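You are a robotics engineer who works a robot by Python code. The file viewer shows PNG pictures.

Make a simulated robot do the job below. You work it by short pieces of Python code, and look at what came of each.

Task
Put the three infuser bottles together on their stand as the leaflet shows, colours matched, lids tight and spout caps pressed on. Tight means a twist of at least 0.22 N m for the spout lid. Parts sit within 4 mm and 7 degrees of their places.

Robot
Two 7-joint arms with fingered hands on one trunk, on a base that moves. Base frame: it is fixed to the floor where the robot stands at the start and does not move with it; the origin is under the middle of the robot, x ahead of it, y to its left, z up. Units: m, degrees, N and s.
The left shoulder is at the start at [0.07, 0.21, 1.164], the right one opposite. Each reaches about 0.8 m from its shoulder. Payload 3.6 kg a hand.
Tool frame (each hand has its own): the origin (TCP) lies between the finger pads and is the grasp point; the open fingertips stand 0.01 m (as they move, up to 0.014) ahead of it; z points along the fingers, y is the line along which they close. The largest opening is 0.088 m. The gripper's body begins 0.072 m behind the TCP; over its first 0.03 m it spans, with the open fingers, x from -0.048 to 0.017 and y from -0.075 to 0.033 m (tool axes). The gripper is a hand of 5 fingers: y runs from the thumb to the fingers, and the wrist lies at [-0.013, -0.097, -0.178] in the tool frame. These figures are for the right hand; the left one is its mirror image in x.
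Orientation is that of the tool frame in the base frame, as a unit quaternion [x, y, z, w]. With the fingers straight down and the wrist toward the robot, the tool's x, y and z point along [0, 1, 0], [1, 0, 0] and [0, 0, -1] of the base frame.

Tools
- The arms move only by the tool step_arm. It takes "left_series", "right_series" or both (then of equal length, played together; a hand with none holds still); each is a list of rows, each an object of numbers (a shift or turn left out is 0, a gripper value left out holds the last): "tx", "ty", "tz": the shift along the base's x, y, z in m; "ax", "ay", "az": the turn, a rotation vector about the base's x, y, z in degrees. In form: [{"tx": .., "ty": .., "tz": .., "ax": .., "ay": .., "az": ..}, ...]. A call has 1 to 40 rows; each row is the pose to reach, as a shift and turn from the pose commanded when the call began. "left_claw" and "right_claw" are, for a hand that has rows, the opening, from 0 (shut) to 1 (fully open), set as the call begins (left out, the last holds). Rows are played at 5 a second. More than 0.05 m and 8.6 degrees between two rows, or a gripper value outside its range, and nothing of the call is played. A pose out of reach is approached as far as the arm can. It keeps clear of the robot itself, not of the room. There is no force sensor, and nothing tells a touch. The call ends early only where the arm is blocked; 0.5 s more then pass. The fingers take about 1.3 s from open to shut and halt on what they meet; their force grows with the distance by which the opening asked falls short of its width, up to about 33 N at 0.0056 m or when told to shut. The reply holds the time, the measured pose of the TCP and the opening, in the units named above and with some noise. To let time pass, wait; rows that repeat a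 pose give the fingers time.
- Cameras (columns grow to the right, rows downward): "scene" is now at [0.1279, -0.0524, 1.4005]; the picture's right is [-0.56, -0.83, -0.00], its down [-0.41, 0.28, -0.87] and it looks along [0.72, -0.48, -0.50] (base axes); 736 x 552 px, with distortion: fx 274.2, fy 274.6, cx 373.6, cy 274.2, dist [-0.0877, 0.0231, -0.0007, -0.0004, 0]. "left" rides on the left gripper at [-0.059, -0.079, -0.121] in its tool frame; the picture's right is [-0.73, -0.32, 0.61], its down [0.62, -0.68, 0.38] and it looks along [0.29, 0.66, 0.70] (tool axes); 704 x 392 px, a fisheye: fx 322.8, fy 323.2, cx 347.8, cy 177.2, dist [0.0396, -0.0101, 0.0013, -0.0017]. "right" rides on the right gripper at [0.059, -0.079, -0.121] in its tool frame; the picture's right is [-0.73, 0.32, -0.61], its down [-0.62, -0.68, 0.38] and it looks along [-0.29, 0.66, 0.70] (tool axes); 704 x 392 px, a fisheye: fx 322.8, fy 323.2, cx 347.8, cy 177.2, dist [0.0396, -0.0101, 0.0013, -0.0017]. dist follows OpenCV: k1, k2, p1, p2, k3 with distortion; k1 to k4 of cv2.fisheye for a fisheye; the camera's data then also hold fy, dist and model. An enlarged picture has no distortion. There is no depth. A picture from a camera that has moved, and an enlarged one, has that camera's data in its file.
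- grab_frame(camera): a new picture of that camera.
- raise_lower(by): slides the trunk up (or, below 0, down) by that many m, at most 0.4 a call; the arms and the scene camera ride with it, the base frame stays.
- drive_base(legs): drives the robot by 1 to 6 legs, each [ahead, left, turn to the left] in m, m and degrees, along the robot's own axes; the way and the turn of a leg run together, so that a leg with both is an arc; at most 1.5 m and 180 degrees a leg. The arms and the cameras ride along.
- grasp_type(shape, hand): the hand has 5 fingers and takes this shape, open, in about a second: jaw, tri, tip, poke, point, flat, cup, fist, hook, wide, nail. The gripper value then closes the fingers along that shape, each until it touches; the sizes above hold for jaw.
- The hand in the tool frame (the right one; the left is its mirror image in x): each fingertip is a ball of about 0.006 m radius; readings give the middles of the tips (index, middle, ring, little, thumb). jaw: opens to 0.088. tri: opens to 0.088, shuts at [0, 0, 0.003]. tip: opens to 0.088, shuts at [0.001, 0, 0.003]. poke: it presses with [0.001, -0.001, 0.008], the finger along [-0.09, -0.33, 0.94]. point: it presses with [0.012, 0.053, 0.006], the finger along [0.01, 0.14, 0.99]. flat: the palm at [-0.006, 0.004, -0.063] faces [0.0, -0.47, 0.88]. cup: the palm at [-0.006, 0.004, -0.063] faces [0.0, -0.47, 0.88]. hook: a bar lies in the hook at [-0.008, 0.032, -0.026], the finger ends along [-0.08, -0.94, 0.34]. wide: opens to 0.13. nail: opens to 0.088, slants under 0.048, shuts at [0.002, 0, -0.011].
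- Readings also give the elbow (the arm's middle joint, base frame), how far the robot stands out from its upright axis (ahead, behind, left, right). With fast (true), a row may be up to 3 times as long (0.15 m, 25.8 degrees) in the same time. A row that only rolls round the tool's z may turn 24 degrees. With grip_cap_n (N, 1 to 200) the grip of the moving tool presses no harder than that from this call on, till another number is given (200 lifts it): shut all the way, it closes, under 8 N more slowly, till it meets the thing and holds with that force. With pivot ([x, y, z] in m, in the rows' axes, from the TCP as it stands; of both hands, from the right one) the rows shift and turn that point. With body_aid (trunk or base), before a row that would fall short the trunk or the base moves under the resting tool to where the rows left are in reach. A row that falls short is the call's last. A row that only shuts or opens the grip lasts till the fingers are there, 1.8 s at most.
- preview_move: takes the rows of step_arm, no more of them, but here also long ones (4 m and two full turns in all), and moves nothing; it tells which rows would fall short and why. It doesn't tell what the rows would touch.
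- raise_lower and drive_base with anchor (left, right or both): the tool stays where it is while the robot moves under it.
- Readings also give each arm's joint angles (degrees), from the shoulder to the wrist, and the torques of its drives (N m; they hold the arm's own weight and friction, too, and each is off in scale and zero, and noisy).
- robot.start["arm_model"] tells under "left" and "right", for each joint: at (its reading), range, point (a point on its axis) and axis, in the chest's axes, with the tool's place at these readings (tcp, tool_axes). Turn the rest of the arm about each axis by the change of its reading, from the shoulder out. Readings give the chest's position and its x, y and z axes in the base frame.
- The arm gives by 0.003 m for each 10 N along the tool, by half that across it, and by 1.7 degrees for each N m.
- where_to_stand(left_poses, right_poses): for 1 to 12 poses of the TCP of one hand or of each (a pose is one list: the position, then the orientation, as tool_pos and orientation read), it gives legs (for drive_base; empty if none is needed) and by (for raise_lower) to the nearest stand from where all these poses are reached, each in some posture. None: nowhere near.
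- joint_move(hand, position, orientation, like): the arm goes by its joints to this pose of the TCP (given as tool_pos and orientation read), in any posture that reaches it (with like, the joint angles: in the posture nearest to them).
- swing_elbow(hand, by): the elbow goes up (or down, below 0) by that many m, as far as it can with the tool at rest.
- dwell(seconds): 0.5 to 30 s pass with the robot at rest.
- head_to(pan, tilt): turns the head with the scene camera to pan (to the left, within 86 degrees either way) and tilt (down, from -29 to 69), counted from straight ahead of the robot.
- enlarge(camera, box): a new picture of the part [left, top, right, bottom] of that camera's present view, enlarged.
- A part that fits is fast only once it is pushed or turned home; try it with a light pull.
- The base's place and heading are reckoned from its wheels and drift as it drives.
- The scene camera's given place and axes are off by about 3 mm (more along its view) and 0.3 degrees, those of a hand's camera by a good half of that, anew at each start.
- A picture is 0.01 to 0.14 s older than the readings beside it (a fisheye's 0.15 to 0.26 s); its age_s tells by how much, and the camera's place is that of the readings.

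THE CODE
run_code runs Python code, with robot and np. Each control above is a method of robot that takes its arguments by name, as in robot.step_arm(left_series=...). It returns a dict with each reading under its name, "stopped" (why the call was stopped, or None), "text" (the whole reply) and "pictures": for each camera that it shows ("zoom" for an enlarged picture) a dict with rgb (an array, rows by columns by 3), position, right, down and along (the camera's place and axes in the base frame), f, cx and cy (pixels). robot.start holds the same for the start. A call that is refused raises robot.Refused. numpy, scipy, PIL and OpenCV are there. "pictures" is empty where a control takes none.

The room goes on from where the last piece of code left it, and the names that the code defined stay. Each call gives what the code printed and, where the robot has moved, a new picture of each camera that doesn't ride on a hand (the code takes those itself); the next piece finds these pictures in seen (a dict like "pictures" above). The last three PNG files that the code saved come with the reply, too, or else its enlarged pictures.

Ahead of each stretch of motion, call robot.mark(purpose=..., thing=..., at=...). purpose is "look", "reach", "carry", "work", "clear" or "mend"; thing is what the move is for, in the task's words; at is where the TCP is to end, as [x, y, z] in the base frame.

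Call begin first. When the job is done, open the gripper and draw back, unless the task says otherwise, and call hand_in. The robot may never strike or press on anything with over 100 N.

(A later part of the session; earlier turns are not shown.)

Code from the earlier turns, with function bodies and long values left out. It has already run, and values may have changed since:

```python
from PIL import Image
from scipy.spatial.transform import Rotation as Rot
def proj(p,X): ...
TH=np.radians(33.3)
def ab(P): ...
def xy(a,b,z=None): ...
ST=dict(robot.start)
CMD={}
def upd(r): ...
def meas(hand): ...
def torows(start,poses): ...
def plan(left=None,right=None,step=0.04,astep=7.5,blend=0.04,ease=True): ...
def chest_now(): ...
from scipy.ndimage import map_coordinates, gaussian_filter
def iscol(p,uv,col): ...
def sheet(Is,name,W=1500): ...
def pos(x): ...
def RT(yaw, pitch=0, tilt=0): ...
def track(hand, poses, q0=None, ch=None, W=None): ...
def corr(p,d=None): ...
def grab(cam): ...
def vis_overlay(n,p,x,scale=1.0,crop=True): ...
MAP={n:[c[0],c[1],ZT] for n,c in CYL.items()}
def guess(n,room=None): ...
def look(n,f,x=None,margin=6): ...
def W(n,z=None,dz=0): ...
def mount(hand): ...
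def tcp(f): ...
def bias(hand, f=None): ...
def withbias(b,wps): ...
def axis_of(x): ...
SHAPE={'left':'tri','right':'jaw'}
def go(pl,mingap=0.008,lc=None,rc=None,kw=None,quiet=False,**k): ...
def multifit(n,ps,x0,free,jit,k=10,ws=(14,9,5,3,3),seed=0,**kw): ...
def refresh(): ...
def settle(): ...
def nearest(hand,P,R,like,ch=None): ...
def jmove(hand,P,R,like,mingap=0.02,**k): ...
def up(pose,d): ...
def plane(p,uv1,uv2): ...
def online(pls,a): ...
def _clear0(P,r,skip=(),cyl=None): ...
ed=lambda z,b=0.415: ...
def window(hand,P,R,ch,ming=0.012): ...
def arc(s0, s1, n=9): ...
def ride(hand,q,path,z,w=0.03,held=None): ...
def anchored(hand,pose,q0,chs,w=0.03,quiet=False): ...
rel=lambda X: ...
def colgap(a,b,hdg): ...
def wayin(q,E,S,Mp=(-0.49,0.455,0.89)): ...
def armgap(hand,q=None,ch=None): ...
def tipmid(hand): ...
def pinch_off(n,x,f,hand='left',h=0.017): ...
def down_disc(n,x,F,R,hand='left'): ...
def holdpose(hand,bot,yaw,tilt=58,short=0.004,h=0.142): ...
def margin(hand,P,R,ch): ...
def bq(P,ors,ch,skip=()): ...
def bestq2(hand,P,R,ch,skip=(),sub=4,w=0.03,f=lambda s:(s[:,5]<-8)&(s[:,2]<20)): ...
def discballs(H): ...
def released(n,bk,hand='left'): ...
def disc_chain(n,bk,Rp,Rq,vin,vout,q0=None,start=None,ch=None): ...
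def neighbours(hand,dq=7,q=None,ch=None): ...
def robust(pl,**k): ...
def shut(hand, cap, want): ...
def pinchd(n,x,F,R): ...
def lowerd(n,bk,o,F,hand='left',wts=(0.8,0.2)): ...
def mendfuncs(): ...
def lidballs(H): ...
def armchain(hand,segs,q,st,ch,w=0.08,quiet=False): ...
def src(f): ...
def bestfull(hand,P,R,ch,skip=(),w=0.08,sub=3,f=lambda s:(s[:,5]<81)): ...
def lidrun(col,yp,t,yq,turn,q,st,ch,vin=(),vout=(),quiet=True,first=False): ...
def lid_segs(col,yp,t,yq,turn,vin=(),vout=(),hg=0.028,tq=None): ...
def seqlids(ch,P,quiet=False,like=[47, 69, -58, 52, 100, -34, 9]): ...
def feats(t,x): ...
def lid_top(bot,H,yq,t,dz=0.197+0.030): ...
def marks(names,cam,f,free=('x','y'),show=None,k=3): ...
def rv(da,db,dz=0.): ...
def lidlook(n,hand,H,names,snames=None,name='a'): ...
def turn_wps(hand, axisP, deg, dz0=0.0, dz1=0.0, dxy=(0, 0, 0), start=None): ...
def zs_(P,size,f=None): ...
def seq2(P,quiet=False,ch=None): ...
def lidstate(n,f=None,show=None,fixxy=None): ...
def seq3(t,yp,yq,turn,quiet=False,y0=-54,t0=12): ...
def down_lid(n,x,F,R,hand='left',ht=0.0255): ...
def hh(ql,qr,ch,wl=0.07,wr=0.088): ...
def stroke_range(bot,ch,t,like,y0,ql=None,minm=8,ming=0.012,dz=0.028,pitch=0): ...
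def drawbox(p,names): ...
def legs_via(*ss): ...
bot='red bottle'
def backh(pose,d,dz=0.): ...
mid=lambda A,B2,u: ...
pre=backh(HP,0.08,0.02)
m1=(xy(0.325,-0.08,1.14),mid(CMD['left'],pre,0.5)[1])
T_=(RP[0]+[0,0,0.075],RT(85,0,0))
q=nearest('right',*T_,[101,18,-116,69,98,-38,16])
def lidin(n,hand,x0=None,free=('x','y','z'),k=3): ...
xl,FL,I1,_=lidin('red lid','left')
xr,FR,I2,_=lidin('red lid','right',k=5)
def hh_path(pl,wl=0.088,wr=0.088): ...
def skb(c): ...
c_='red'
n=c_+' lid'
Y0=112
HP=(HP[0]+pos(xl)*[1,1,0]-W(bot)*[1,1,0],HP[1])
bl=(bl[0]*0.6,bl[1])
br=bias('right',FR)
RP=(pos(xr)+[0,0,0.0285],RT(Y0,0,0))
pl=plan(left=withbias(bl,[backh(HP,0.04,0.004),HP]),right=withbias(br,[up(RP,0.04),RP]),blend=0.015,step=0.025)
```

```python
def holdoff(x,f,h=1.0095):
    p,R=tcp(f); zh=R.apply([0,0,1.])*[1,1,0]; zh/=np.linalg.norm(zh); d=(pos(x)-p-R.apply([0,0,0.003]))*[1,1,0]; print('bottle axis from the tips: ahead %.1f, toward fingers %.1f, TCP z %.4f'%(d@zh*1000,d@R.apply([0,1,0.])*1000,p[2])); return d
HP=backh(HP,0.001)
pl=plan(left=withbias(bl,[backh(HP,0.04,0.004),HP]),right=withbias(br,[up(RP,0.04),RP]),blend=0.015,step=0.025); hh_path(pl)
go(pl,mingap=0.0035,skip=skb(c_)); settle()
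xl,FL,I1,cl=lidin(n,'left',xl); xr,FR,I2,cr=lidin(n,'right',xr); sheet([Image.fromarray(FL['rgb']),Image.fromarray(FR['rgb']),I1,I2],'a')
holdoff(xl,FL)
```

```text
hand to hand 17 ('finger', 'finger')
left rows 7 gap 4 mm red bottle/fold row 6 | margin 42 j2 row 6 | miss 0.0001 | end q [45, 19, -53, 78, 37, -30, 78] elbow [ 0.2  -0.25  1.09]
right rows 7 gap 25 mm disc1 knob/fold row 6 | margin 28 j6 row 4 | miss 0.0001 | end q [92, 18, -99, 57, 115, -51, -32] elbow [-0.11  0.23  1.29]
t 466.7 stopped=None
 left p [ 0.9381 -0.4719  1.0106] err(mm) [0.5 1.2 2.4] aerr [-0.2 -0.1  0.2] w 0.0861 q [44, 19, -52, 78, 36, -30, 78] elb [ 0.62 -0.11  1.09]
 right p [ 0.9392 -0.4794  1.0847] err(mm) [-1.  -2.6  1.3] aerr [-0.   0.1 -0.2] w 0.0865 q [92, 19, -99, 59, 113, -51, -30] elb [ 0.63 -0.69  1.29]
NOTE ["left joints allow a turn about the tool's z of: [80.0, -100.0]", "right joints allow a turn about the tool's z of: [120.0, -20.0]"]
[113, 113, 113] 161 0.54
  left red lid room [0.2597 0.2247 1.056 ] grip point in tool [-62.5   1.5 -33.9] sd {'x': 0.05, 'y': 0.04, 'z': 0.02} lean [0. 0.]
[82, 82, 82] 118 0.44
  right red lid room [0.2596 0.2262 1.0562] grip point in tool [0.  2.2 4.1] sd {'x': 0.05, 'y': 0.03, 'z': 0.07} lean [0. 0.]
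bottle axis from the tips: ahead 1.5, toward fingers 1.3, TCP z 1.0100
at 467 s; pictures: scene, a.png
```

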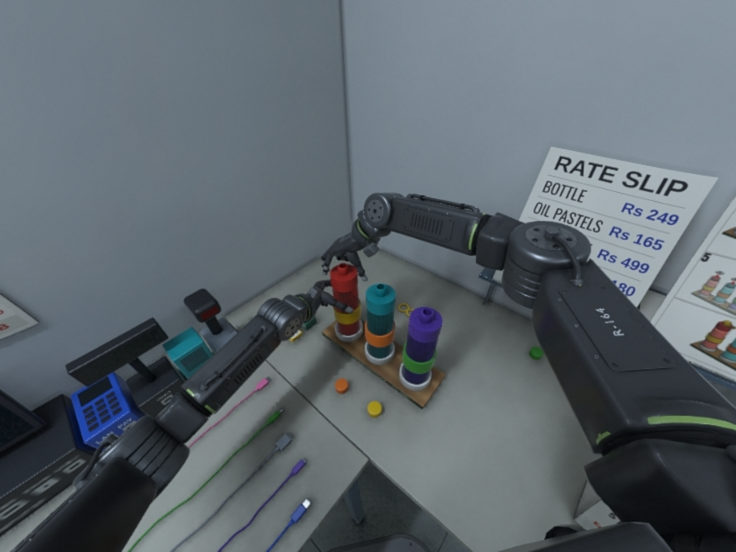

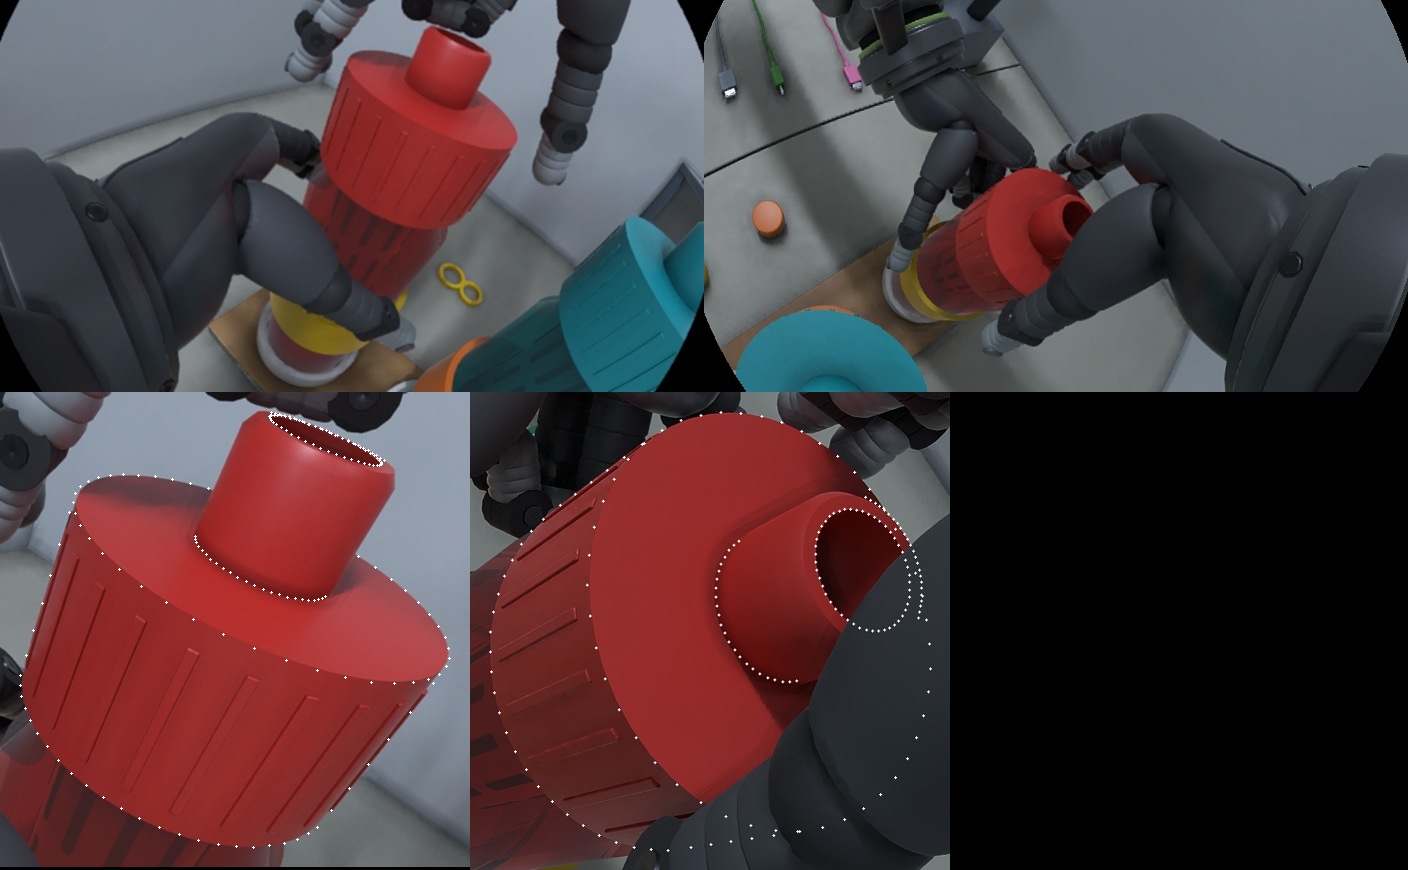

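```python
def closeon(hand,cap,d=(0,0,0)):
    p,R=CMD[hand]; ps=[(p+np.array(d),R)]*2; a={hand+'_series':torows(CMD[hand],ps),hand+'_claw':0.0,'grip_cap_n':cap}
    r=upd(robot.step_arm(**a)); CMD[hand]=ps[-1]; T=np.array(ST[hand+'_fingertips']); print(hand,'closed: t',ST['time_s'],'tips y',T[[0,1,4],1],'torq',ST[hand+'_joint torques'],r['stopped']); assert not r['stopped']
def twist():
    s=''
    for hd in('left','right'):
        p,R=meas(hd); e=np.degrees((R*CMD[hd][1].inv()).as_rotvec()); s+=' %s err %s aerr %s wrist %s |'%(hd,np.round((p-CMD[hd][0])*1000,1),np.round(e,2),ST[hd+'_joint torques'][4:])
    print(s)
robot.mark(purpose='work',thing='red spout lid: screw tight while the bottle is held',at=[float(v) for v in RP[0]])
twist()
closeon('left',18,CMD['left'][1].apply([0,0.001,0]))
closeon('right',11,CMD['right'][1].apply([0,0.0015,0]))
settle(); twist()
xl,FL,I1,cl=lidin(n,'left',xl,free=('x','y','z','tx','ty')); xr,FR,I2,cr=lidin(n,'right',xr); holdoff(xl,FL); marks(['yellow sleeve','ringR','ringP'],'scene',grab('scene'))
sheet([Image.fromarray(FL['rgb']),Image.fromarray(FR['rgb']),I1,I2],'a')
```

```text
left err [0.4 1.  2.3] aerr [-0.24 -0.13  0.17] wrist [-0.05, 0.79, -0.07] | right err [-1.  -2.6  1.3] aerr [-0.03  0.06 -0.17] wrist [0.24, 0.44, -0.07] |
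left closed: t 468.1 tips y [ 0.0346  0.0383 -0.0438] torq [15.61, -0.52, 4.75, 5.79, -0.08, 0.76, -0.03] None
right closed: t 469.6 tips y [ 0.0325  0.0342 -0.0421] torq [16.31, 0.05, 4.78, -0.55, 0.24, 0.44, -0.08] None
 left err [0.5 0.1 2.3] aerr [-0.17 -0.2   0.21] wrist [-0.07, 0.74, -0.03] | right err [-0.8  0.6  0.9] aerr [-0.03  0.06 -0.17] wrist [0.22, 0.26, -0.1] |
[113, 94, 94] 151 0.31
  left red lid room [0.2556 0.2217 1.058 ] grip point in tool [-63.4  -4.8 -35.3] sd {'x': 0.06, 'y': 0.05, 'z': 0.02, 'tx': 1.23, 'ty': 1.01} lean [-1.76  0.19]
[10, 7, 7] 18 0.91
  right red lid room [0.2625 0.2253 1.0499] grip point in tool [-2.7  1.2  9.2] sd {'x': 0.21, 'y': 0.12, 'z': 0.26} lean [0. 0.]
bottle axis from the tips: ahead 0.7, toward fingers -5.2, TCP z 1.0106
[39, 39, 39] 57 0.52
   scene yellow sleeve off map a,b,z [-2.5 -1.2  0. ] in 39/57 {'x': 0.08, 'y': 0.05}
[54, 54, 54] 67 0.19
   scene ringR off map a,b,z [0.3 0.2 0. ] in 54/67 {'x': 0.06, 'y': 0.05}
[62, 62, 62] 69 0.27
   scene ringP off map a,b,z [0.1 0.2 0. ] in 62/69 {'x': 0.04, 'y': 0.04}
at 470 s; pictures: scene, a.png
```

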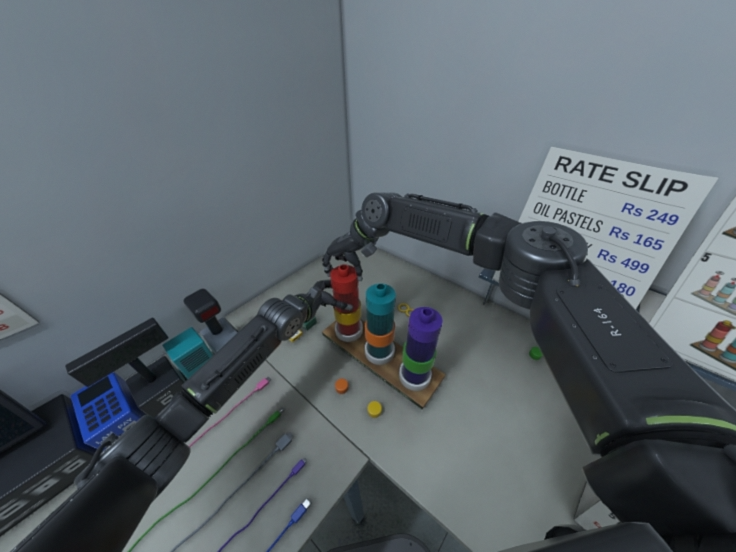

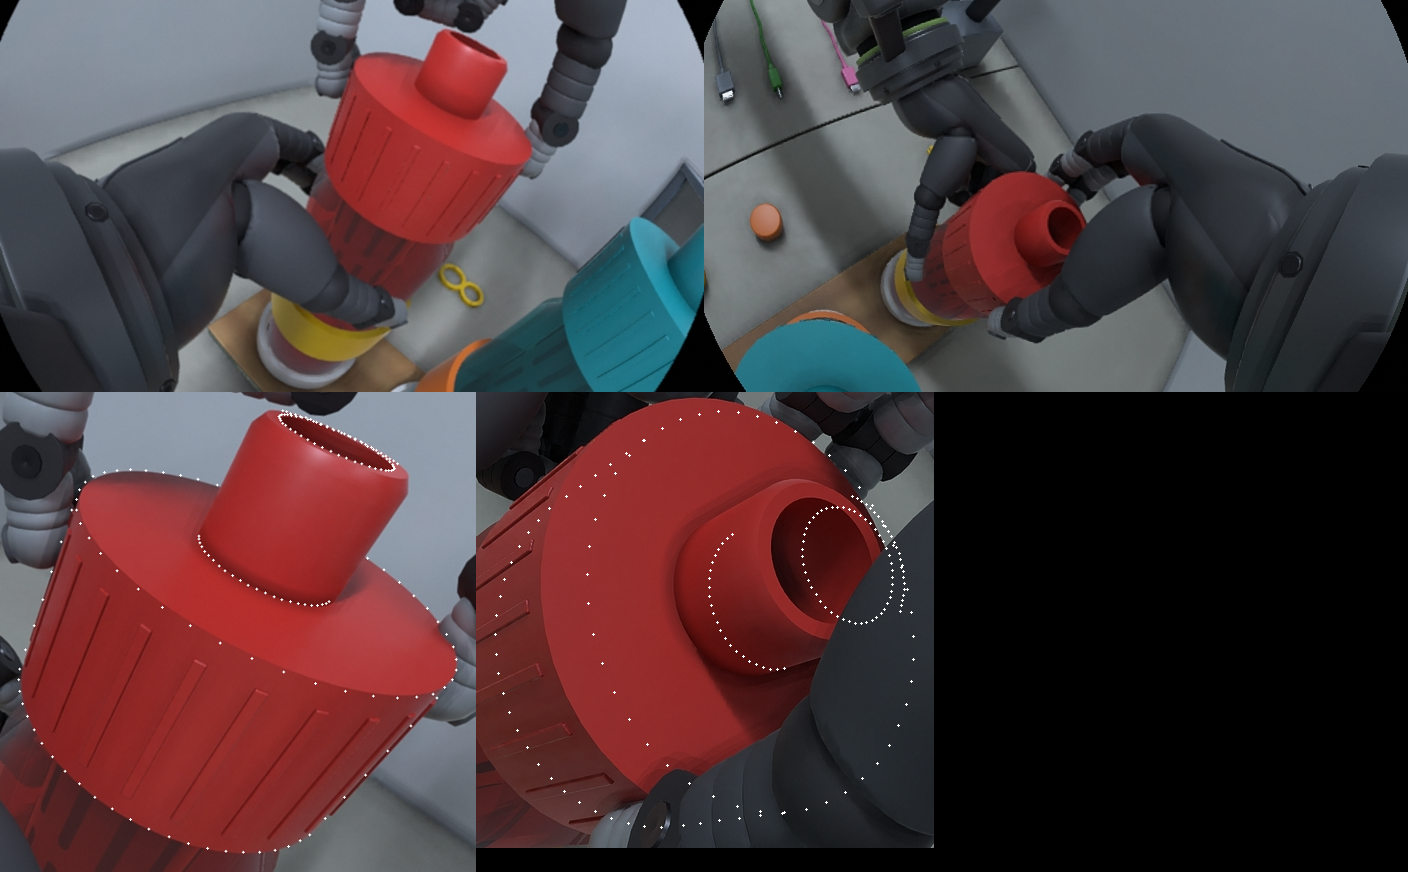

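```python
def lidin(n,hand,x0=None,free=('x','y','z','tx','ty'),k=3,jit=0.0015):
    f=grab(hand); g={'tx':0,'ty':0,**{k_:v for k_,v in (x0 or guess(n)).items() if k_ in('x','y','z','tx','ty')}}; p_=look(n,f,g,margin=10)
    xs=multifit(n,[p_],g,free,dict(x=jit,y=jit,z=jit),k=k,ws=(12,8,5,3),prior={'z':0.005,'tx':0.05,'ty':0.05}); p,R=tcp(f); c=R.inv().apply(pos(xs)+0.025*axis_of(xs)-p)
    print(' ',hand,n,'room',ab(pos(xs)),'grip point in tool',np.round(c*1000,1),'lean',np.round(np.degrees([xs['tx'],xs['ty']]),2)); I=vis_overlay(n,p_,xs); I.thumbnail((480,480)); xs['_p']=p_; return xs,f,I,c
print(axis_of(xl))
xl,FL,I1,cl=lidin(n,'left',xl,k=5); xr,FR,I2,cr=lidin(n,'right',xl,k=6); print(ST['left_fingertips'],ST['right_fingertips'])
sheet([I1,I2,zs_(W(bot,dz=0.11),0.28)],'a')
```

```text
[-0.0306  0.0032  0.9995]
[115, 115, 115, 115, 115] 153 0.29
  left red lid room [0.2556 0.2217 1.058 ] grip point in tool [-63.3  -5.6 -35.4] lean [-1.75  0.18]
[95, 93, 93, 93, 49, 32] 130 0.37
  right red lid room [0.2546 0.2213 1.0555] grip point in tool [ 4.5 -5.   3.6] lean [-1.36 -0.05]
[[-0.0077, 0.0307, 0.003], [0.0077, 0.0312, 0.0028], [0.021, -0.0054, -0.054], [0.0308, -0.0063, -0.0583], [0.0008, -0.0391, 0.0045]] [[0.0069, 0.0325, 0.0021], [-0.0084, 0.0298, 0.0042], [-0.0214, -0.0063, -0.0459], [-0.0315, -0.0071, -0.0514], [-0.0002, -0.042, 0.0022]]
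at 470 s; pictures: a.png
```

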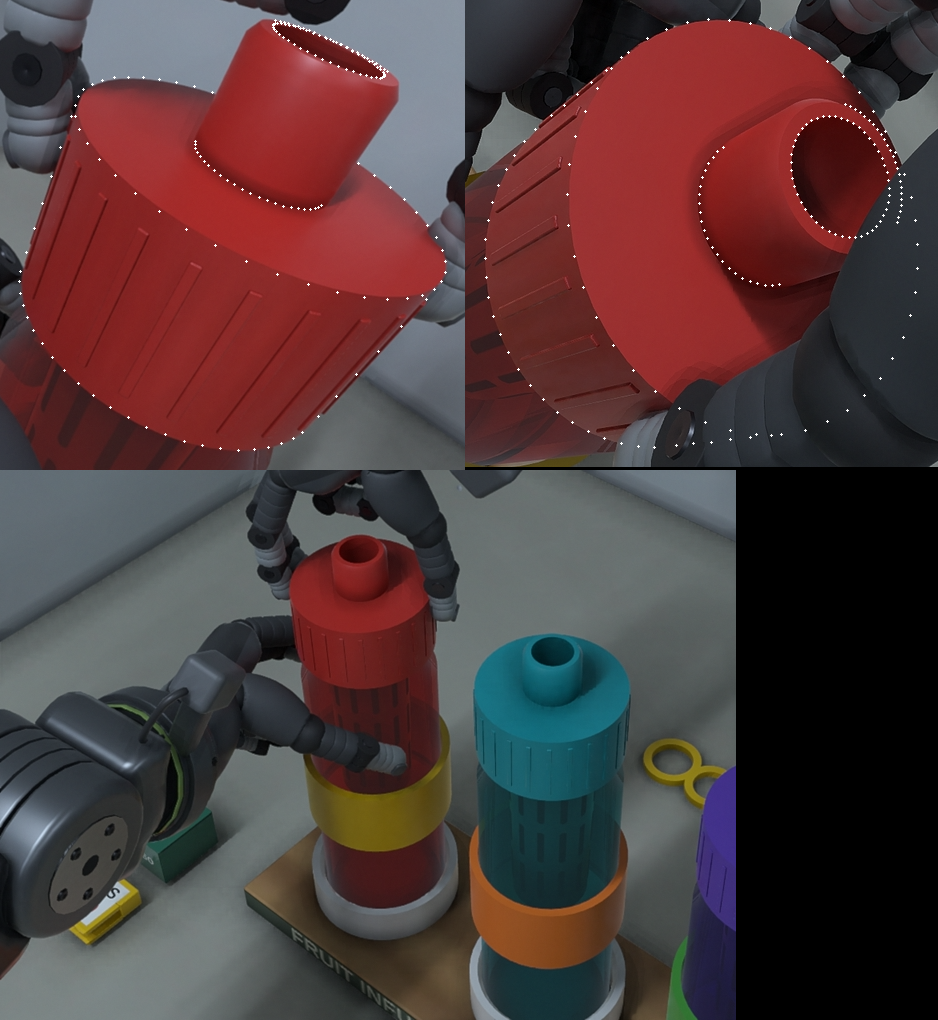

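```python
def rigid(pose,Q,c,d=(0,0,0)): return c+Q.apply(pose[0]-c)+np.array(d),Q*pose[1]
dl=(xy(0.2597,0.2252,0)-(pos(xl)+pos(xr))/2)*[1,1,0]; ang=np.linalg.norm(dl)/0.19; Q=Rot.from_rotvec(ang*np.cross([0,0,1.],dl/np.linalg.norm(dl))); print(dl,np.degrees(ang))
robot.mark(purpose='mend',thing='red bottle, leaned by my grip',at=[float(v) for v in CMD['left'][0]])
pl={hd:[rigid(CMD[hd],Rot.from_rotvec(Q.as_rotvec()*u),W(bot),(0,0,-0.001*u)) for u in(0.5,1.0)] for hd in('left','right')}
go(pl,mingap=-0.003,skip=skb(c_),w=0.07); settle(); twist()
x0={**guess(n),'tx':0,'ty':0}
xl,FL,I1,cl=lidin(n,'left',x0,k=4); xr,FR,I2,cr=lidin(n,'right',xl,k=4); marks(['yellow sleeve','ringR','ringP'],'scene',grab('scene')); sheet([I1,I2],'a')
```

```text
[ 0.0058 -0.0006 -0.    ] 1.7680215539989697
left rows 2 gap 4 mm red bottle/fold row 1 | margin 41 j2 row 1 | miss 0.0000 | end q [46, 18, -53, 75, 40, -31, 76] elbow [ 0.2  -0.24  1.09]
right rows 2 gap 26 mm disc1 knob/fold row 0 | margin 27 j6 row 1 | miss 0.0001 | end q [90, 15, -97, 50, 116, -54, -35] elbow [-0.1   0.22  1.29]
t 471.1 stopped=None
 left p [ 0.9432 -0.473   1.0089] err(mm) [0.3 0.6 1.8] aerr [ 0.2 -0.3  0.1] w 0.0635 q [46, 19, -53, 76, 39, -31, 76] elb [ 0.63 -0.11  1.09]
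 right p [ 0.9453 -0.4775  1.0822] err(mm) [-2.4 -1.2 -0. ] aerr [ 0.2 -0.  -0.2] w 0.0570 q [90, 16, -97, 52, 115, -54, -34] elb [ 0.63 -0.68  1.29]
NOTE ["left joints allow a turn about the tool's z of: [20.0, -100.0]", "right joints allow a turn about the tool's z of: [120.0, -20.0]"]
 left err [0.5 0.8 1.8] aerr [ 0.18 -0.35  0.07] wrist [-0.03, 0.26, -0.02] | right err [-2. -1. -0.] aerr [ 0.19 -0.02 -0.18] wrist [-0.01, 0.36, -0.12] |
[108, 108, 108, 108] 151 0.35
  left red lid room [0.258  0.2243 1.0563] grip point in tool [-63.4  -5.5 -35.9] lean [-0.18  0.16]
[94, 94, 94, 93] 132 0.35
  right red lid room [0.2585 0.2253 1.0558] grip point in tool [ 5.  -4.5  2.8] lean [ 0.28 -0.05]
[53, 53, 53] 54 0.39
   scene yellow sleeve off map a,b,z [-0.  -0.2  0. ] in 53/54 {'x': 0.06, 'y': 0.05}
[52, 52, 52] 65 0.15
   scene ringR off map a,b,z [0.3 0.2 0. ] in 52/65 {'x': 0.06, 'y': 0.05}
[61, 61, 61] 70 0.25
   scene ringP off map a,b,z [0.1 0.2 0. ] in 61/70 {'x': 0.04, 'y': 0.04}
at 472 s; pictures: scene, a.png
```

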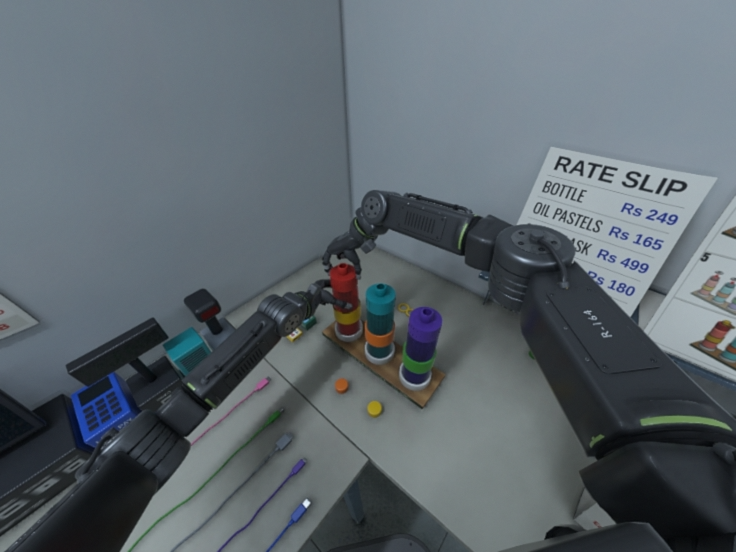

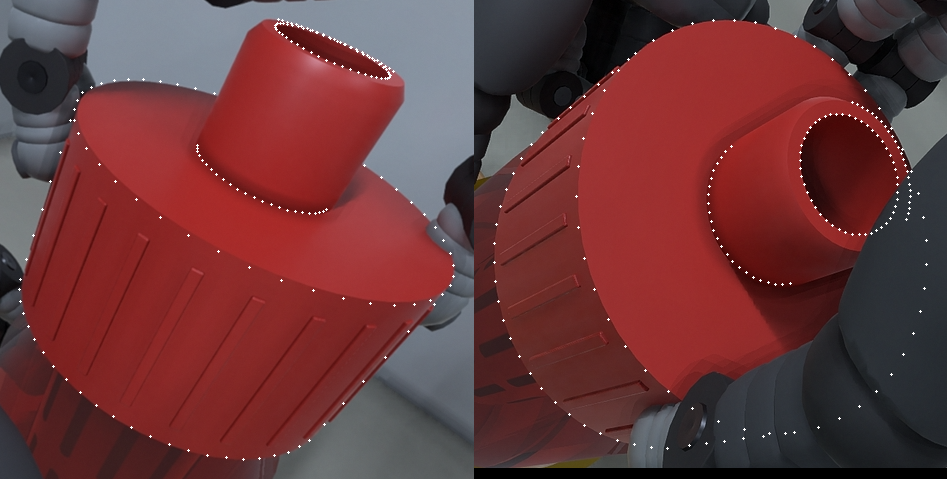

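```python
TURN={'red':62,'teal':55,'purple':42}
def stroke(deg,cr,dz=-0.0012,astep=7.5):
    axP=CMD['right'][0]+CMD['right'][1].apply(cr); wps=turn_wps('right',axP,-deg,dz0=0,dz1=dz)
    pl=plan(right=wps,blend=0.0,astep=astep); assert hh_path(pl,0.07,0.07)>0.006
    go(pl,mingap=0.005,skip=skb(c_),w=0.07,quiet=True); TURN[c_]+=deg; print('turned',TURN[c_],'q',np.round(ST['right_joint angles']).astype(int).tolist()); twist()
def look2(name='a',pre=()):
    global xl,xr,cl,cr,FL,FR,I1,I2
    xl,FL,I1,cl=lidin(n,'left',xl,k=3); xr,FR,I2,cr=lidin(n,'right',xl,k=3); sheet(list(pre)+[I1,I2],name)
robot.mark(purpose='work',thing='red spout lid: screw tight while the bottle is held',at=[float(v) for v in CMD['right'][0]])
Ia=zs_(W(bot,dz=0.16),0.14); P1=(I1,I2)
stroke(85,cr); settle(); twist(); look2(pre=P1); sheet([Ia,zs_(W(bot,dz=0.16),0.14)],'b')
```

```text
hand to hand 19 ('finger', 'finger')
right rows 13 gap 26 mm disc1 knob/fold row 12 | margin 19 j3 row 12 | miss 0.0001 | end q [108, 5, -128, 69, 82, -59, 93] elbow [-0.07  0.18  1.37]
NOTE ["right joints allow a turn about the tool's z of: [40.0, -110.0]"]
turned 147 q [104, 8, -118, 70, 74, -66, 92]
 left err [-0.2  1.6  2.1] aerr [ 0.18 -0.35  0.07] wrist [0.13, 0.44, -0.06] | right err [-1.2  0.   1.2] aerr [ 0.33 -0.05  0.15] wrist [-0.17, 0.03, -0.07] |
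 left err [-0.1  1.6  2.1] aerr [ 0.18 -0.35  0.07] wrist [0.05, 0.59, 0.0] | right err [-1.1  0.1  1.2] aerr [ 0.18 -0.01  0.25] wrist [-0.21, 0.11, -0.06] |
[91, 91, 91] 122 0.39
  left red lid room [0.26   0.2239 1.0565] grip point in tool [-62.9  -5.3 -35.5] lean [0.05 0.45]
[107, 106, 106] 131 0.44
  right red lid room [0.2593 0.2244 1.0558] grip point in tool [ 5.  -5.2  2.6] lean [ 0.23 -0.11]
at 475 s; pictures: scene, a.png, b.png
```

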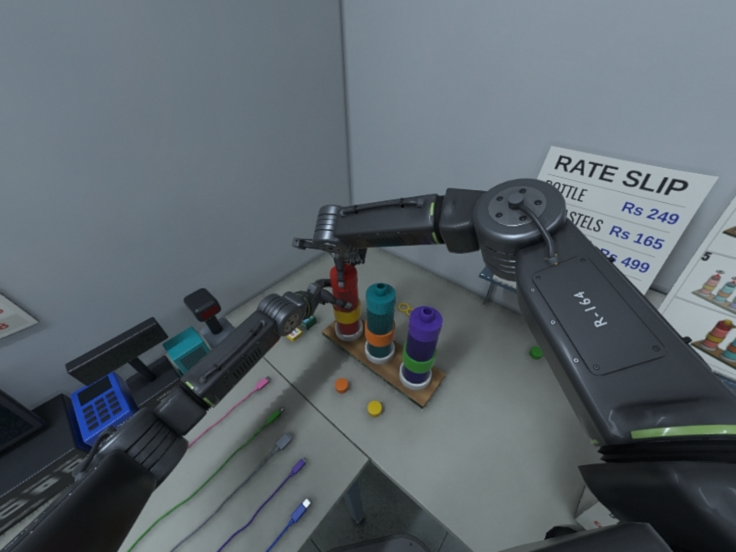

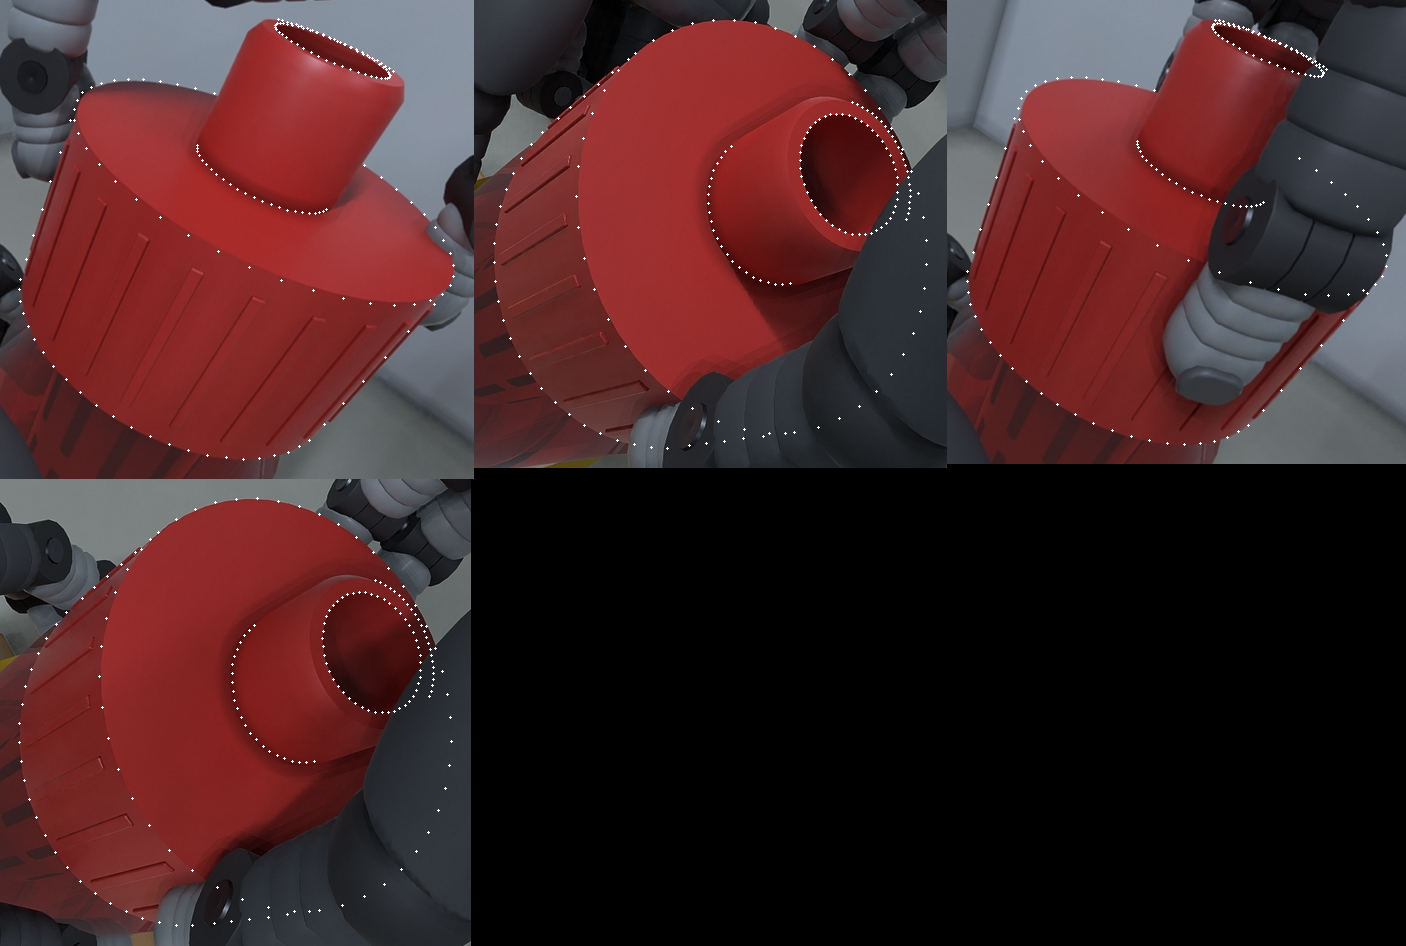

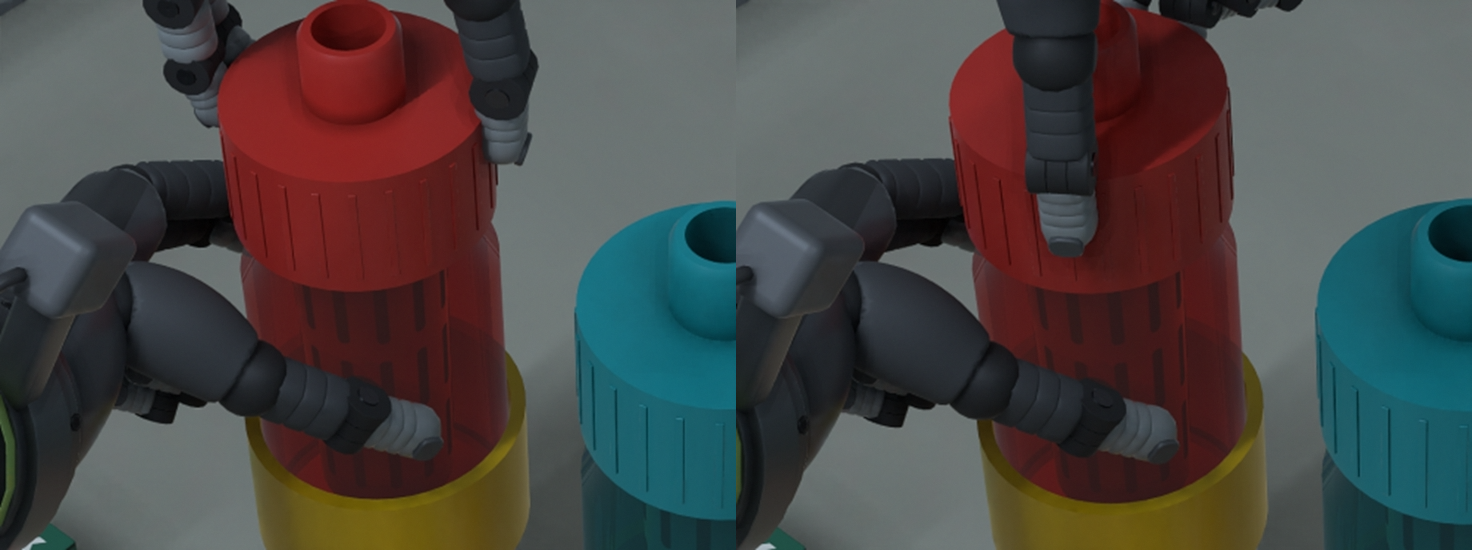

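```python
def rewind(P,y1,claw=0.97):
    # open, centre and level in the first moving row, then roll back about the upright tool axis
    p0,R0=CMD['right']; e=R0.apply([0,1,0.]); y0=(np.degrees(np.arctan2(e[1],e[0])-TH)+90+180)%360-180
    k=int(np.ceil(abs(y1-y0-7)/18)); ys=[y0+7]+list(np.linspace(y0+7,y1-4,k+1)[1:])+[y1]
    ps=[CMD['right']]+[(P,RT(y,0,0)) for y in ys]; pl={'right':ps}; assert hh_path(pl,0.07,0.088)>0.006
    go(pl,mingap=0.005,skip=skb(c_),rc=claw,quiet=True)
def ridge(x_): return pos(x_)+0.025*axis_of(x_)
AX=(ridge(xl)+ridge(xr))/2; print(ab(AX),bias('right',FR)[0])
Pc=AX+[0,0,0.0035]+np.array([0.001,0.0007,-0.0005])
rewind(Pc,114); settle(); twist(); look2()
```

```text
[0.2597 0.2241 1.0811] [ 0.0012 -0.     -0.0021]
hand to hand 17 ('finger', 'finger')
right rows 8 gap 25 mm disc1 knob/fold row 2 | margin 16 j6 row 0 | miss 0.0000 | end q [89, 18, -95, 55, 112, -54, -34] elbow [-0.11  0.23  1.28]
NOTE ["right joints allow a turn about the tool's z of: [120.0, -20.0]"]
 left err [0.3 1.3 2.2] aerr [ 0.12 -0.34  0.25] wrist [0.01, 0.68, 0.06] | right err [-1.3  0.7  0.6] aerr [-0.08  0.14 -0.21] wrist [0.24, 0.43, -0.06] |
[116, 115, 115] 149 0.25
  left red lid room [0.2599 0.224  1.0564] grip point in tool [-62.7  -5.8 -35.5] lean [-0.05  0.14]
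[86, 86, 86] 115 0.43
  right red lid room [0.2594 0.2241 1.054 ] grip point in tool [-0.7 -0.6  4.8] lean [ 0.4 -0. ]
at 483 s; pictures: scene, a.png
```

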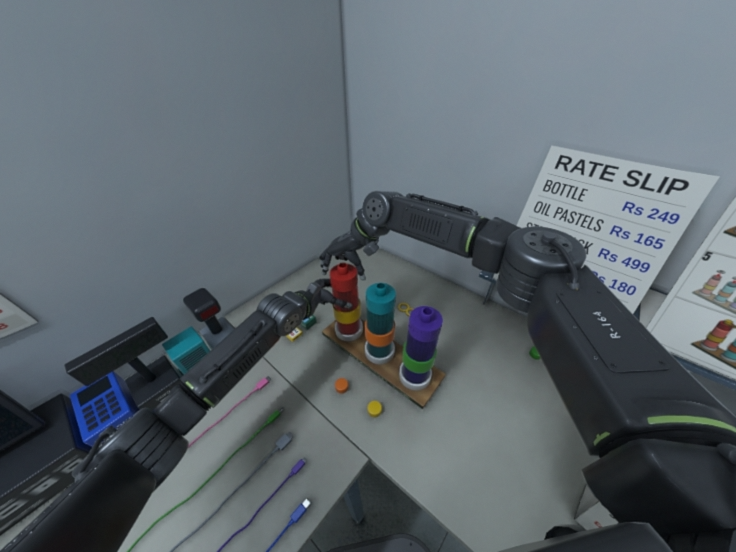

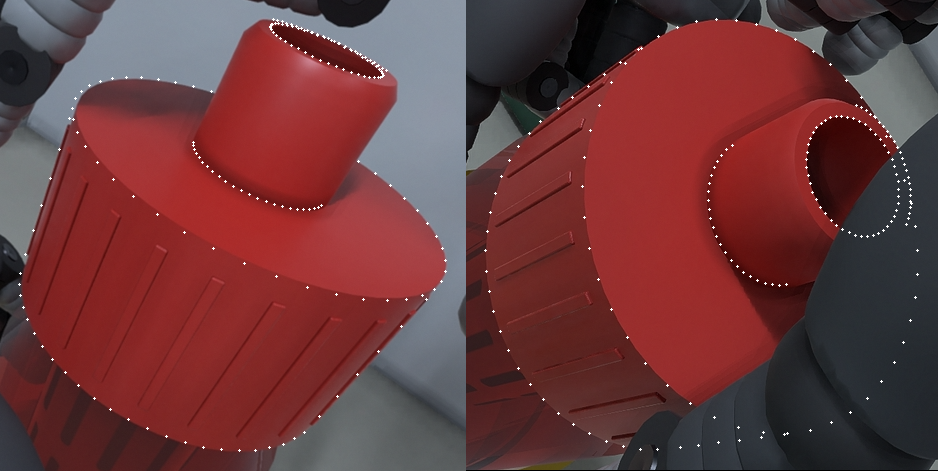

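```python
def unwrap(x,p,r,z0,z1,ref,span=50):
    c=pos(x); ax=axis_of(x); e1=ref-ax*(ref@ax); e1/=np.linalg.norm(e1); e2=np.cross(ax,e1); d=p['position']-c; az=np.degrees(np.arctan2(d@e2,d@e1))
    A=np.arange(az-span,az+span,0.25); Z=np.linspace(z1,z0,40); P=c+r*(np.cos(np.radians(A))[None,:,None]*e1+np.sin(np.radians(A))[None,:,None]*e2)+Z[:,None,None]*ax
    uv=proj(p,P.reshape(-1,3)).reshape(len(Z),len(A),2); im=np.stack([map_coordinates(p['rgb'][...,k].astype(float),[uv[...,1],uv[...,0]],order=1,mode='nearest') for k in range(3)],-1); return A,im,uv
def ribs(x,ref,N=24):
    p=x['_p']; A,im,uv=unwrap(x,p,0.0332,0.008,0.026,ref,60); ok=iscol(p,uv.reshape(-1,2),c_).reshape(uv.shape[:2]).mean(0)>0.95
    from scipy.ndimage import gaussian_filter1d,minimum_filter1d
    ok=minimum_filter1d(ok.astype(float),17)>0; g=im.sum(2).mean(0); h=np.abs(g-gaussian_filter1d(g,6))/gaussian_filter1d(g,20); h=(h-h[ok].mean())*ok
    z=(h*np.exp(1j*N*np.radians(A))).sum(); return round(float(np.degrees(np.angle(z))/N%(360/N)),1),round(float(abs(z)/np.abs(h).sum()),2)
def phases(): 
    a=ribs(xl,np.array([1.,0,0])); b=ribs(xr,tcp(FR)[1].apply([0,1,0.])); hgt=-cl@tcp(FL)[1].inv().apply([0,0,-1.]); print('ribs in the room',a,'ribs in the right hand',b,'lid over the left TCP %.1f'%(hgt*1000))
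phases(); print([(N,ribs(xl,np.array([1.,0,0]),N)[1]) for N in (18,20,22,24,26,28,30)])
closeon('right',11); settle(); twist(); look2(); phases(); P1=(I1,I2)
stroke(87,cr,dz=-0.0007); settle(); twist(); look2(pre=P1); phases()
```

```text
ribs in the room (7.5, 0.26) ribs in the right hand (11.4, 0.49) lid over the left TCP 72.1
[(18, 0.05), (20, 0.13), (22, 0.26), (24, 0.26), (26, 0.64), (28, 0.11), (30, 0.29)]
right closed: t 484.4 tips y [ 0.0396  0.0376 -0.0353] torq [16.58, -0.12, 5.06, -0.07, 0.42, 0.62, -0.09] None
 left err [1.3 2.2 3.1] aerr [ 0.18 -0.27  0.21] wrist [0.31, 0.73, -0.07] | right err [-1.6  0.2  0.9] aerr [ 0.03  0.11 -0.1 ] wrist [0.45, 0.7, -0.05] |
[113, 113, 113] 147 0.28
  left red lid room [0.2617 0.2227 1.0563] grip point in tool [-62.3  -5.5 -36.2] lean [0.14 0.59]
[88, 51, 46] 114 0.37
  right red lid room [0.2604 0.2232 1.0543] grip point in tool [-0.2  1.4  4.9] lean [0.58 0.49]
ribs in the room (7.1, 0.26) ribs in the right hand (11.8, 0.52) lid over the left TCP 72.1
hand to hand 21 ('finger', 'finger')
right rows 13 gap 24 mm disc1 knob/fold row 11 | margin 14 j6 row 12 | miss 0.0000 | end q [104, 6, -119, 68, 74, -67, 93] elbow [-0.07  0.19  1.35]
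NOTE ["right joints allow a turn about the tool's z of: [40.0, -110.0]"]
turned 234 q [104, 6, -118, 70, 74, -68, 93]
 left err [1.4 2.4 3.1] aerr [ 0.25 -0.2   0.17] wrist [0.27, 0.66, -0.05] | right err [-0.7  0.2  1. ] aerr [0.1  0.06 0.4 ] wrist [-0.1, 0.37, 0.02] |
 left err [1.5 2.6 3.2] aerr [ 0.18 -0.21 -0.01] wrist [0.28, 0.58, -0.05] | right err [-0.2  0.7  1.1] aerr [-0.1  -0.06 -0.01] wrist [-0.32, 0.42, 0.03] |
[71, 70, 69] 98 0.44
  left red lid room [0.2623 0.2226 1.0557] grip point in tool [-61.5  -4.9 -36. ] lean [1.07 1.35]
[94, 92, 92] 119 0.47
  right red lid room [0.2618 0.2232 1.0545] grip point in tool [-0.8  1.7  5.4] lean [0.99 0.27]
ribs in the room (11.7, 0.25) ribs in the right hand (11.2, 0.5) lid over the left TCP 71.4
at 488 s; pictures: scene, a.png
```

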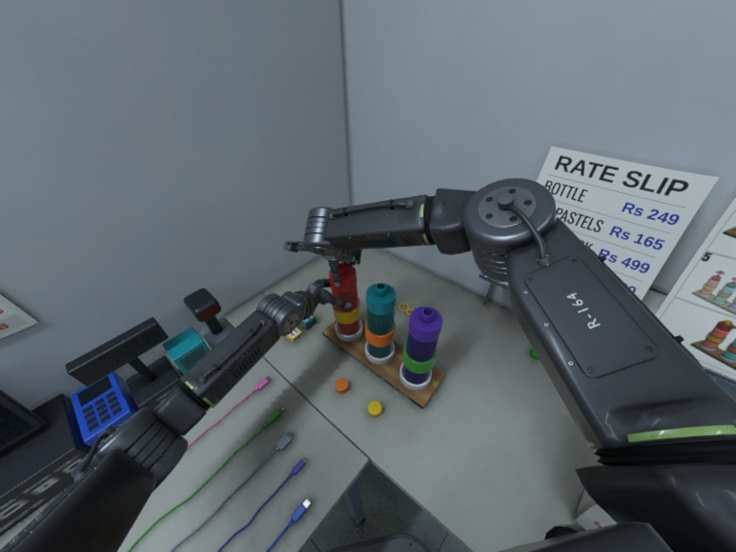

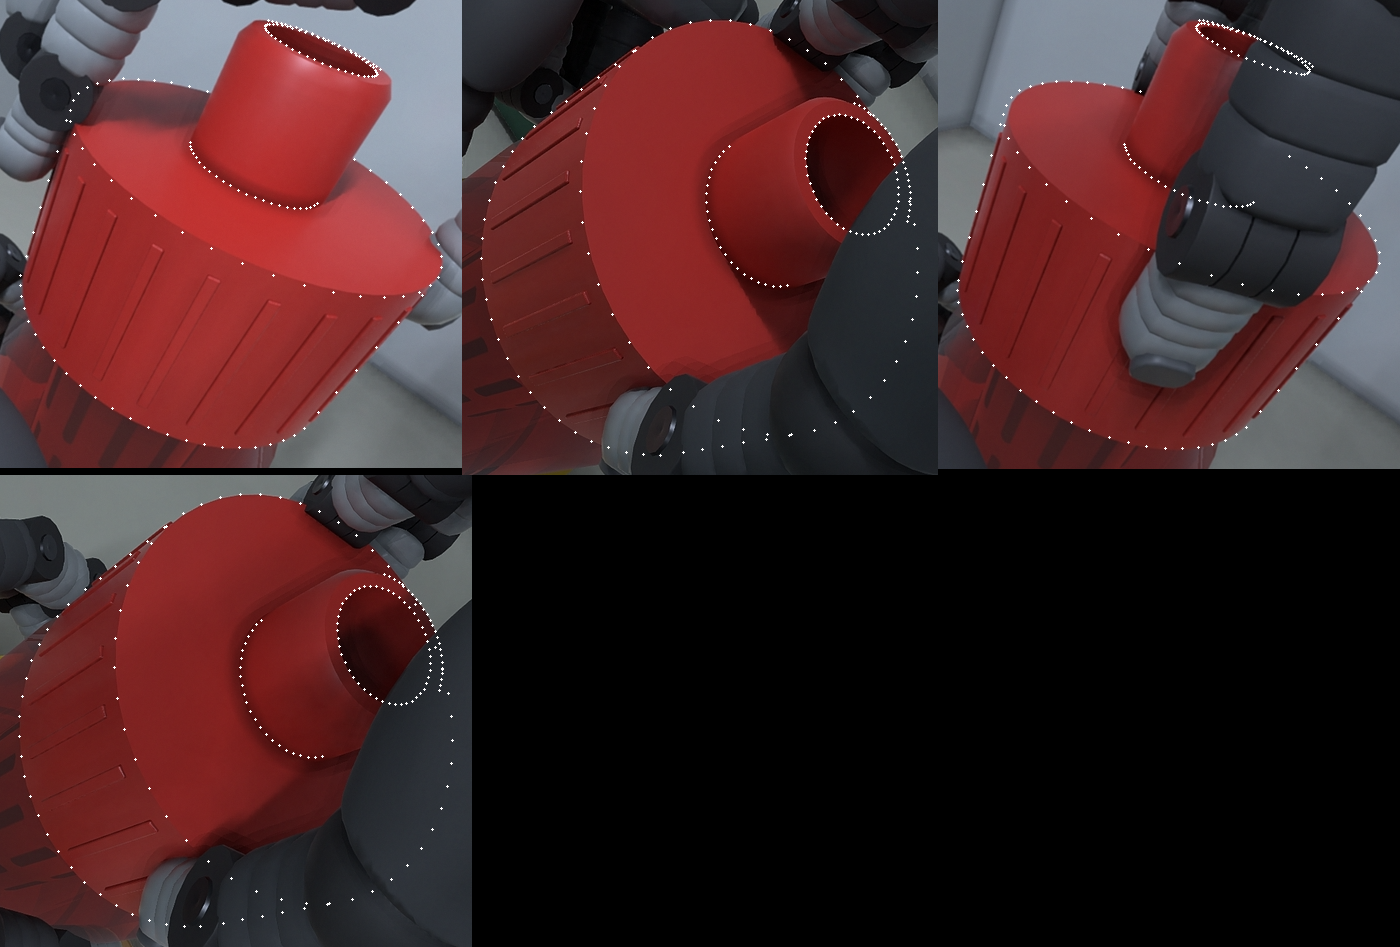

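```python
def phases(): 
    a=ribs(xl,np.array([1.,0,0]),26); b=ribs(xr,tcp(FR)[1].apply([0,1,0.]),26); hgt=-cl@tcp(FL)[1].inv().apply([0,0,-1.]); print('ribs in the room',a,'ribs in the right hand',b,'lid over the left TCP %.1f'%(hgt*1000))
def tw():
    p,R=meas('right'); return np.degrees((R*CMD['right'][1].inv()).as_rotvec())[2],ST['right_joint torques'][6]
def regrip(Paxis,y1=114,cap=11,yoff=0.0014):
    P=Paxis-RT(y1,0,0).apply([0,yoff,0]); rewind(P,y1); closeon('right',cap); return np.array([0,yoff,0.004])
AXc=xy(0.2599,0.2246,1.0795)+np.array([0.001,-0.0002,0.0035-0.0005])
c0=regrip(AXc); settle(); twist(); look2(); phases(); P1=(I1,I2)
for i in range(3):
    stroke(29,cr*0.5+c0*0.5,dz=-0.00025); a_,t_=tw()
    if a_>0.6 or abs(t_)>0.22: print('resists'); break
settle(); twist(); look2(pre=P1); phases()
```

```text
hand to hand 18 ('finger', 'finger')
right rows 8 gap 24 mm disc1 knob/fold row 0 | margin 13 j6 row 0 | miss 0.0000 | end q [89, 19, -95, 56, 112, -53, -34] elbow [-0.11  0.23  1.28]
NOTE ["right joints allow a turn about the tool's z of: [120.0, -20.0]"]
right closed: t 494.1 tips y [ 0.0397  0.0366 -0.0337] torq [16.38, 0.5, 4.83, 0.32, 0.37, 0.34, -0.04] None
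 left err [0.1 1.6 2.1] aerr [ 0.08 -0.38  0.18] wrist [0.07, 0.7, -0.02] | right err [ 0.4 -1.9  1.1] aerr [-0.04  0.25  0.04] wrist [0.41, 0.41, -0.03] |
[35, 34, 23] 56 0.74
  left red lid room [0.2619 0.2202 1.0574] grip point in tool [-62.9  -7.  -40.7] lean [-2.9   0.16]
[36, 32, 20] 71 0.98
  right red lid room [0.2594 0.2256 1.0555] grip point in tool [3.3 2.3 2.4] lean [-1.4  5.1]
ribs in the room (12.6, 0.34) ribs in the right hand (11.1, 0.4) lid over the left TCP 75.0
hand to hand 21 ('finger', 'finger')
right rows 6 gap 24 mm disc1 knob/fold row 5 | margin 28 j6 row 0 | miss 0.0000 | end q [97, 21, -107, 72, 89, -42, 19] elbow [-0.13  0.24  1.31]
NOTE ["right joints allow a turn about the tool's z of: [100.0, -50.0]"]
turned 263 q [99, 21, -111, 73, 92, -41, 20]
 left err [-0.   1.8  2.2] aerr [ 0.26 -0.42  0.11] wrist [0.01, 0.78, 0.02] | right err [-1.2 -0.7 -0.2] aerr [0.06 0.1  0.14] wrist [0.23, 0.6, 0.03] |
hand to hand 28 ('finger', 'finger')
right rows 6 gap 24 mm disc1 knob/fold row 4 | margin 28 j3 row 5 | miss 0.0000 | end q [105, 15, -119, 76, 75, -49, 67] elbow [-0.11  0.22  1.35]
NOTE ["right joints allow a turn about the tool's z of: [70.0, -80.0]"]
turned 292 q [105, 15, -119, 77, 75, -49, 67]
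 left err [0.4 1.7 2.1] aerr [ 0.26 -0.42  0.11] wrist [0.19, 0.53, 0.04] | right err [-0.4 -1.  -0.2] aerr [0.24 0.08 0.17] wrist [-0.35, 0.28, 0.01] |
hand to hand 26 ('thumb', 'thumb')
right rows 6 gap 24 mm disc1 knob/fold row 2 | margin 14 j6 row 5 | miss 0.0001 | end q [105, 6, -120, 70, 75, -67, 93] elbow [-0.07  0.19  1.35]
NOTE ["right joints allow a turn about the tool's z of: [40.0, -110.0]"]
turned 321 q [102, 8, -116, 70, 71, -69, 93]
 left err [0.4 1.8 2. ] aerr [ 0.26 -0.42  0.11] wrist [0.24, 0.55, -0.01] | right err [ 1.3 -1.6 -0.9] aerr [0.  0.  0.3] wrist [-0.29, 0.13, -0.03] |
 left err [0.4 1.8 2.1] aerr [ 0.11 -0.28  0.03] wrist [0.24, 0.58, 0.02] | right err [ 1.4 -1.6 -0.9] aerr [0.  0.  0.3] wrist [-0.28, 0.24, -0.06] |
[36, 35, 34] 46 0.53
  left red lid room [0.2602 0.2208 1.0569] grip point in tool [-62.9  -8.2 -39.6] lean [-2.44  1.43]
[99, 85, 33] 122 0.48
  right red lid room [0.2605 0.2251 1.053 ] grip point in tool [1.8 1.5 3.8] lean [ 0.55 -0.1 ]
ribs in the room (10.1, 0.37) ribs in the right hand (7.8, 0.56) lid over the left TCP 74.5
at 500 s; pictures: scene, a.png
```

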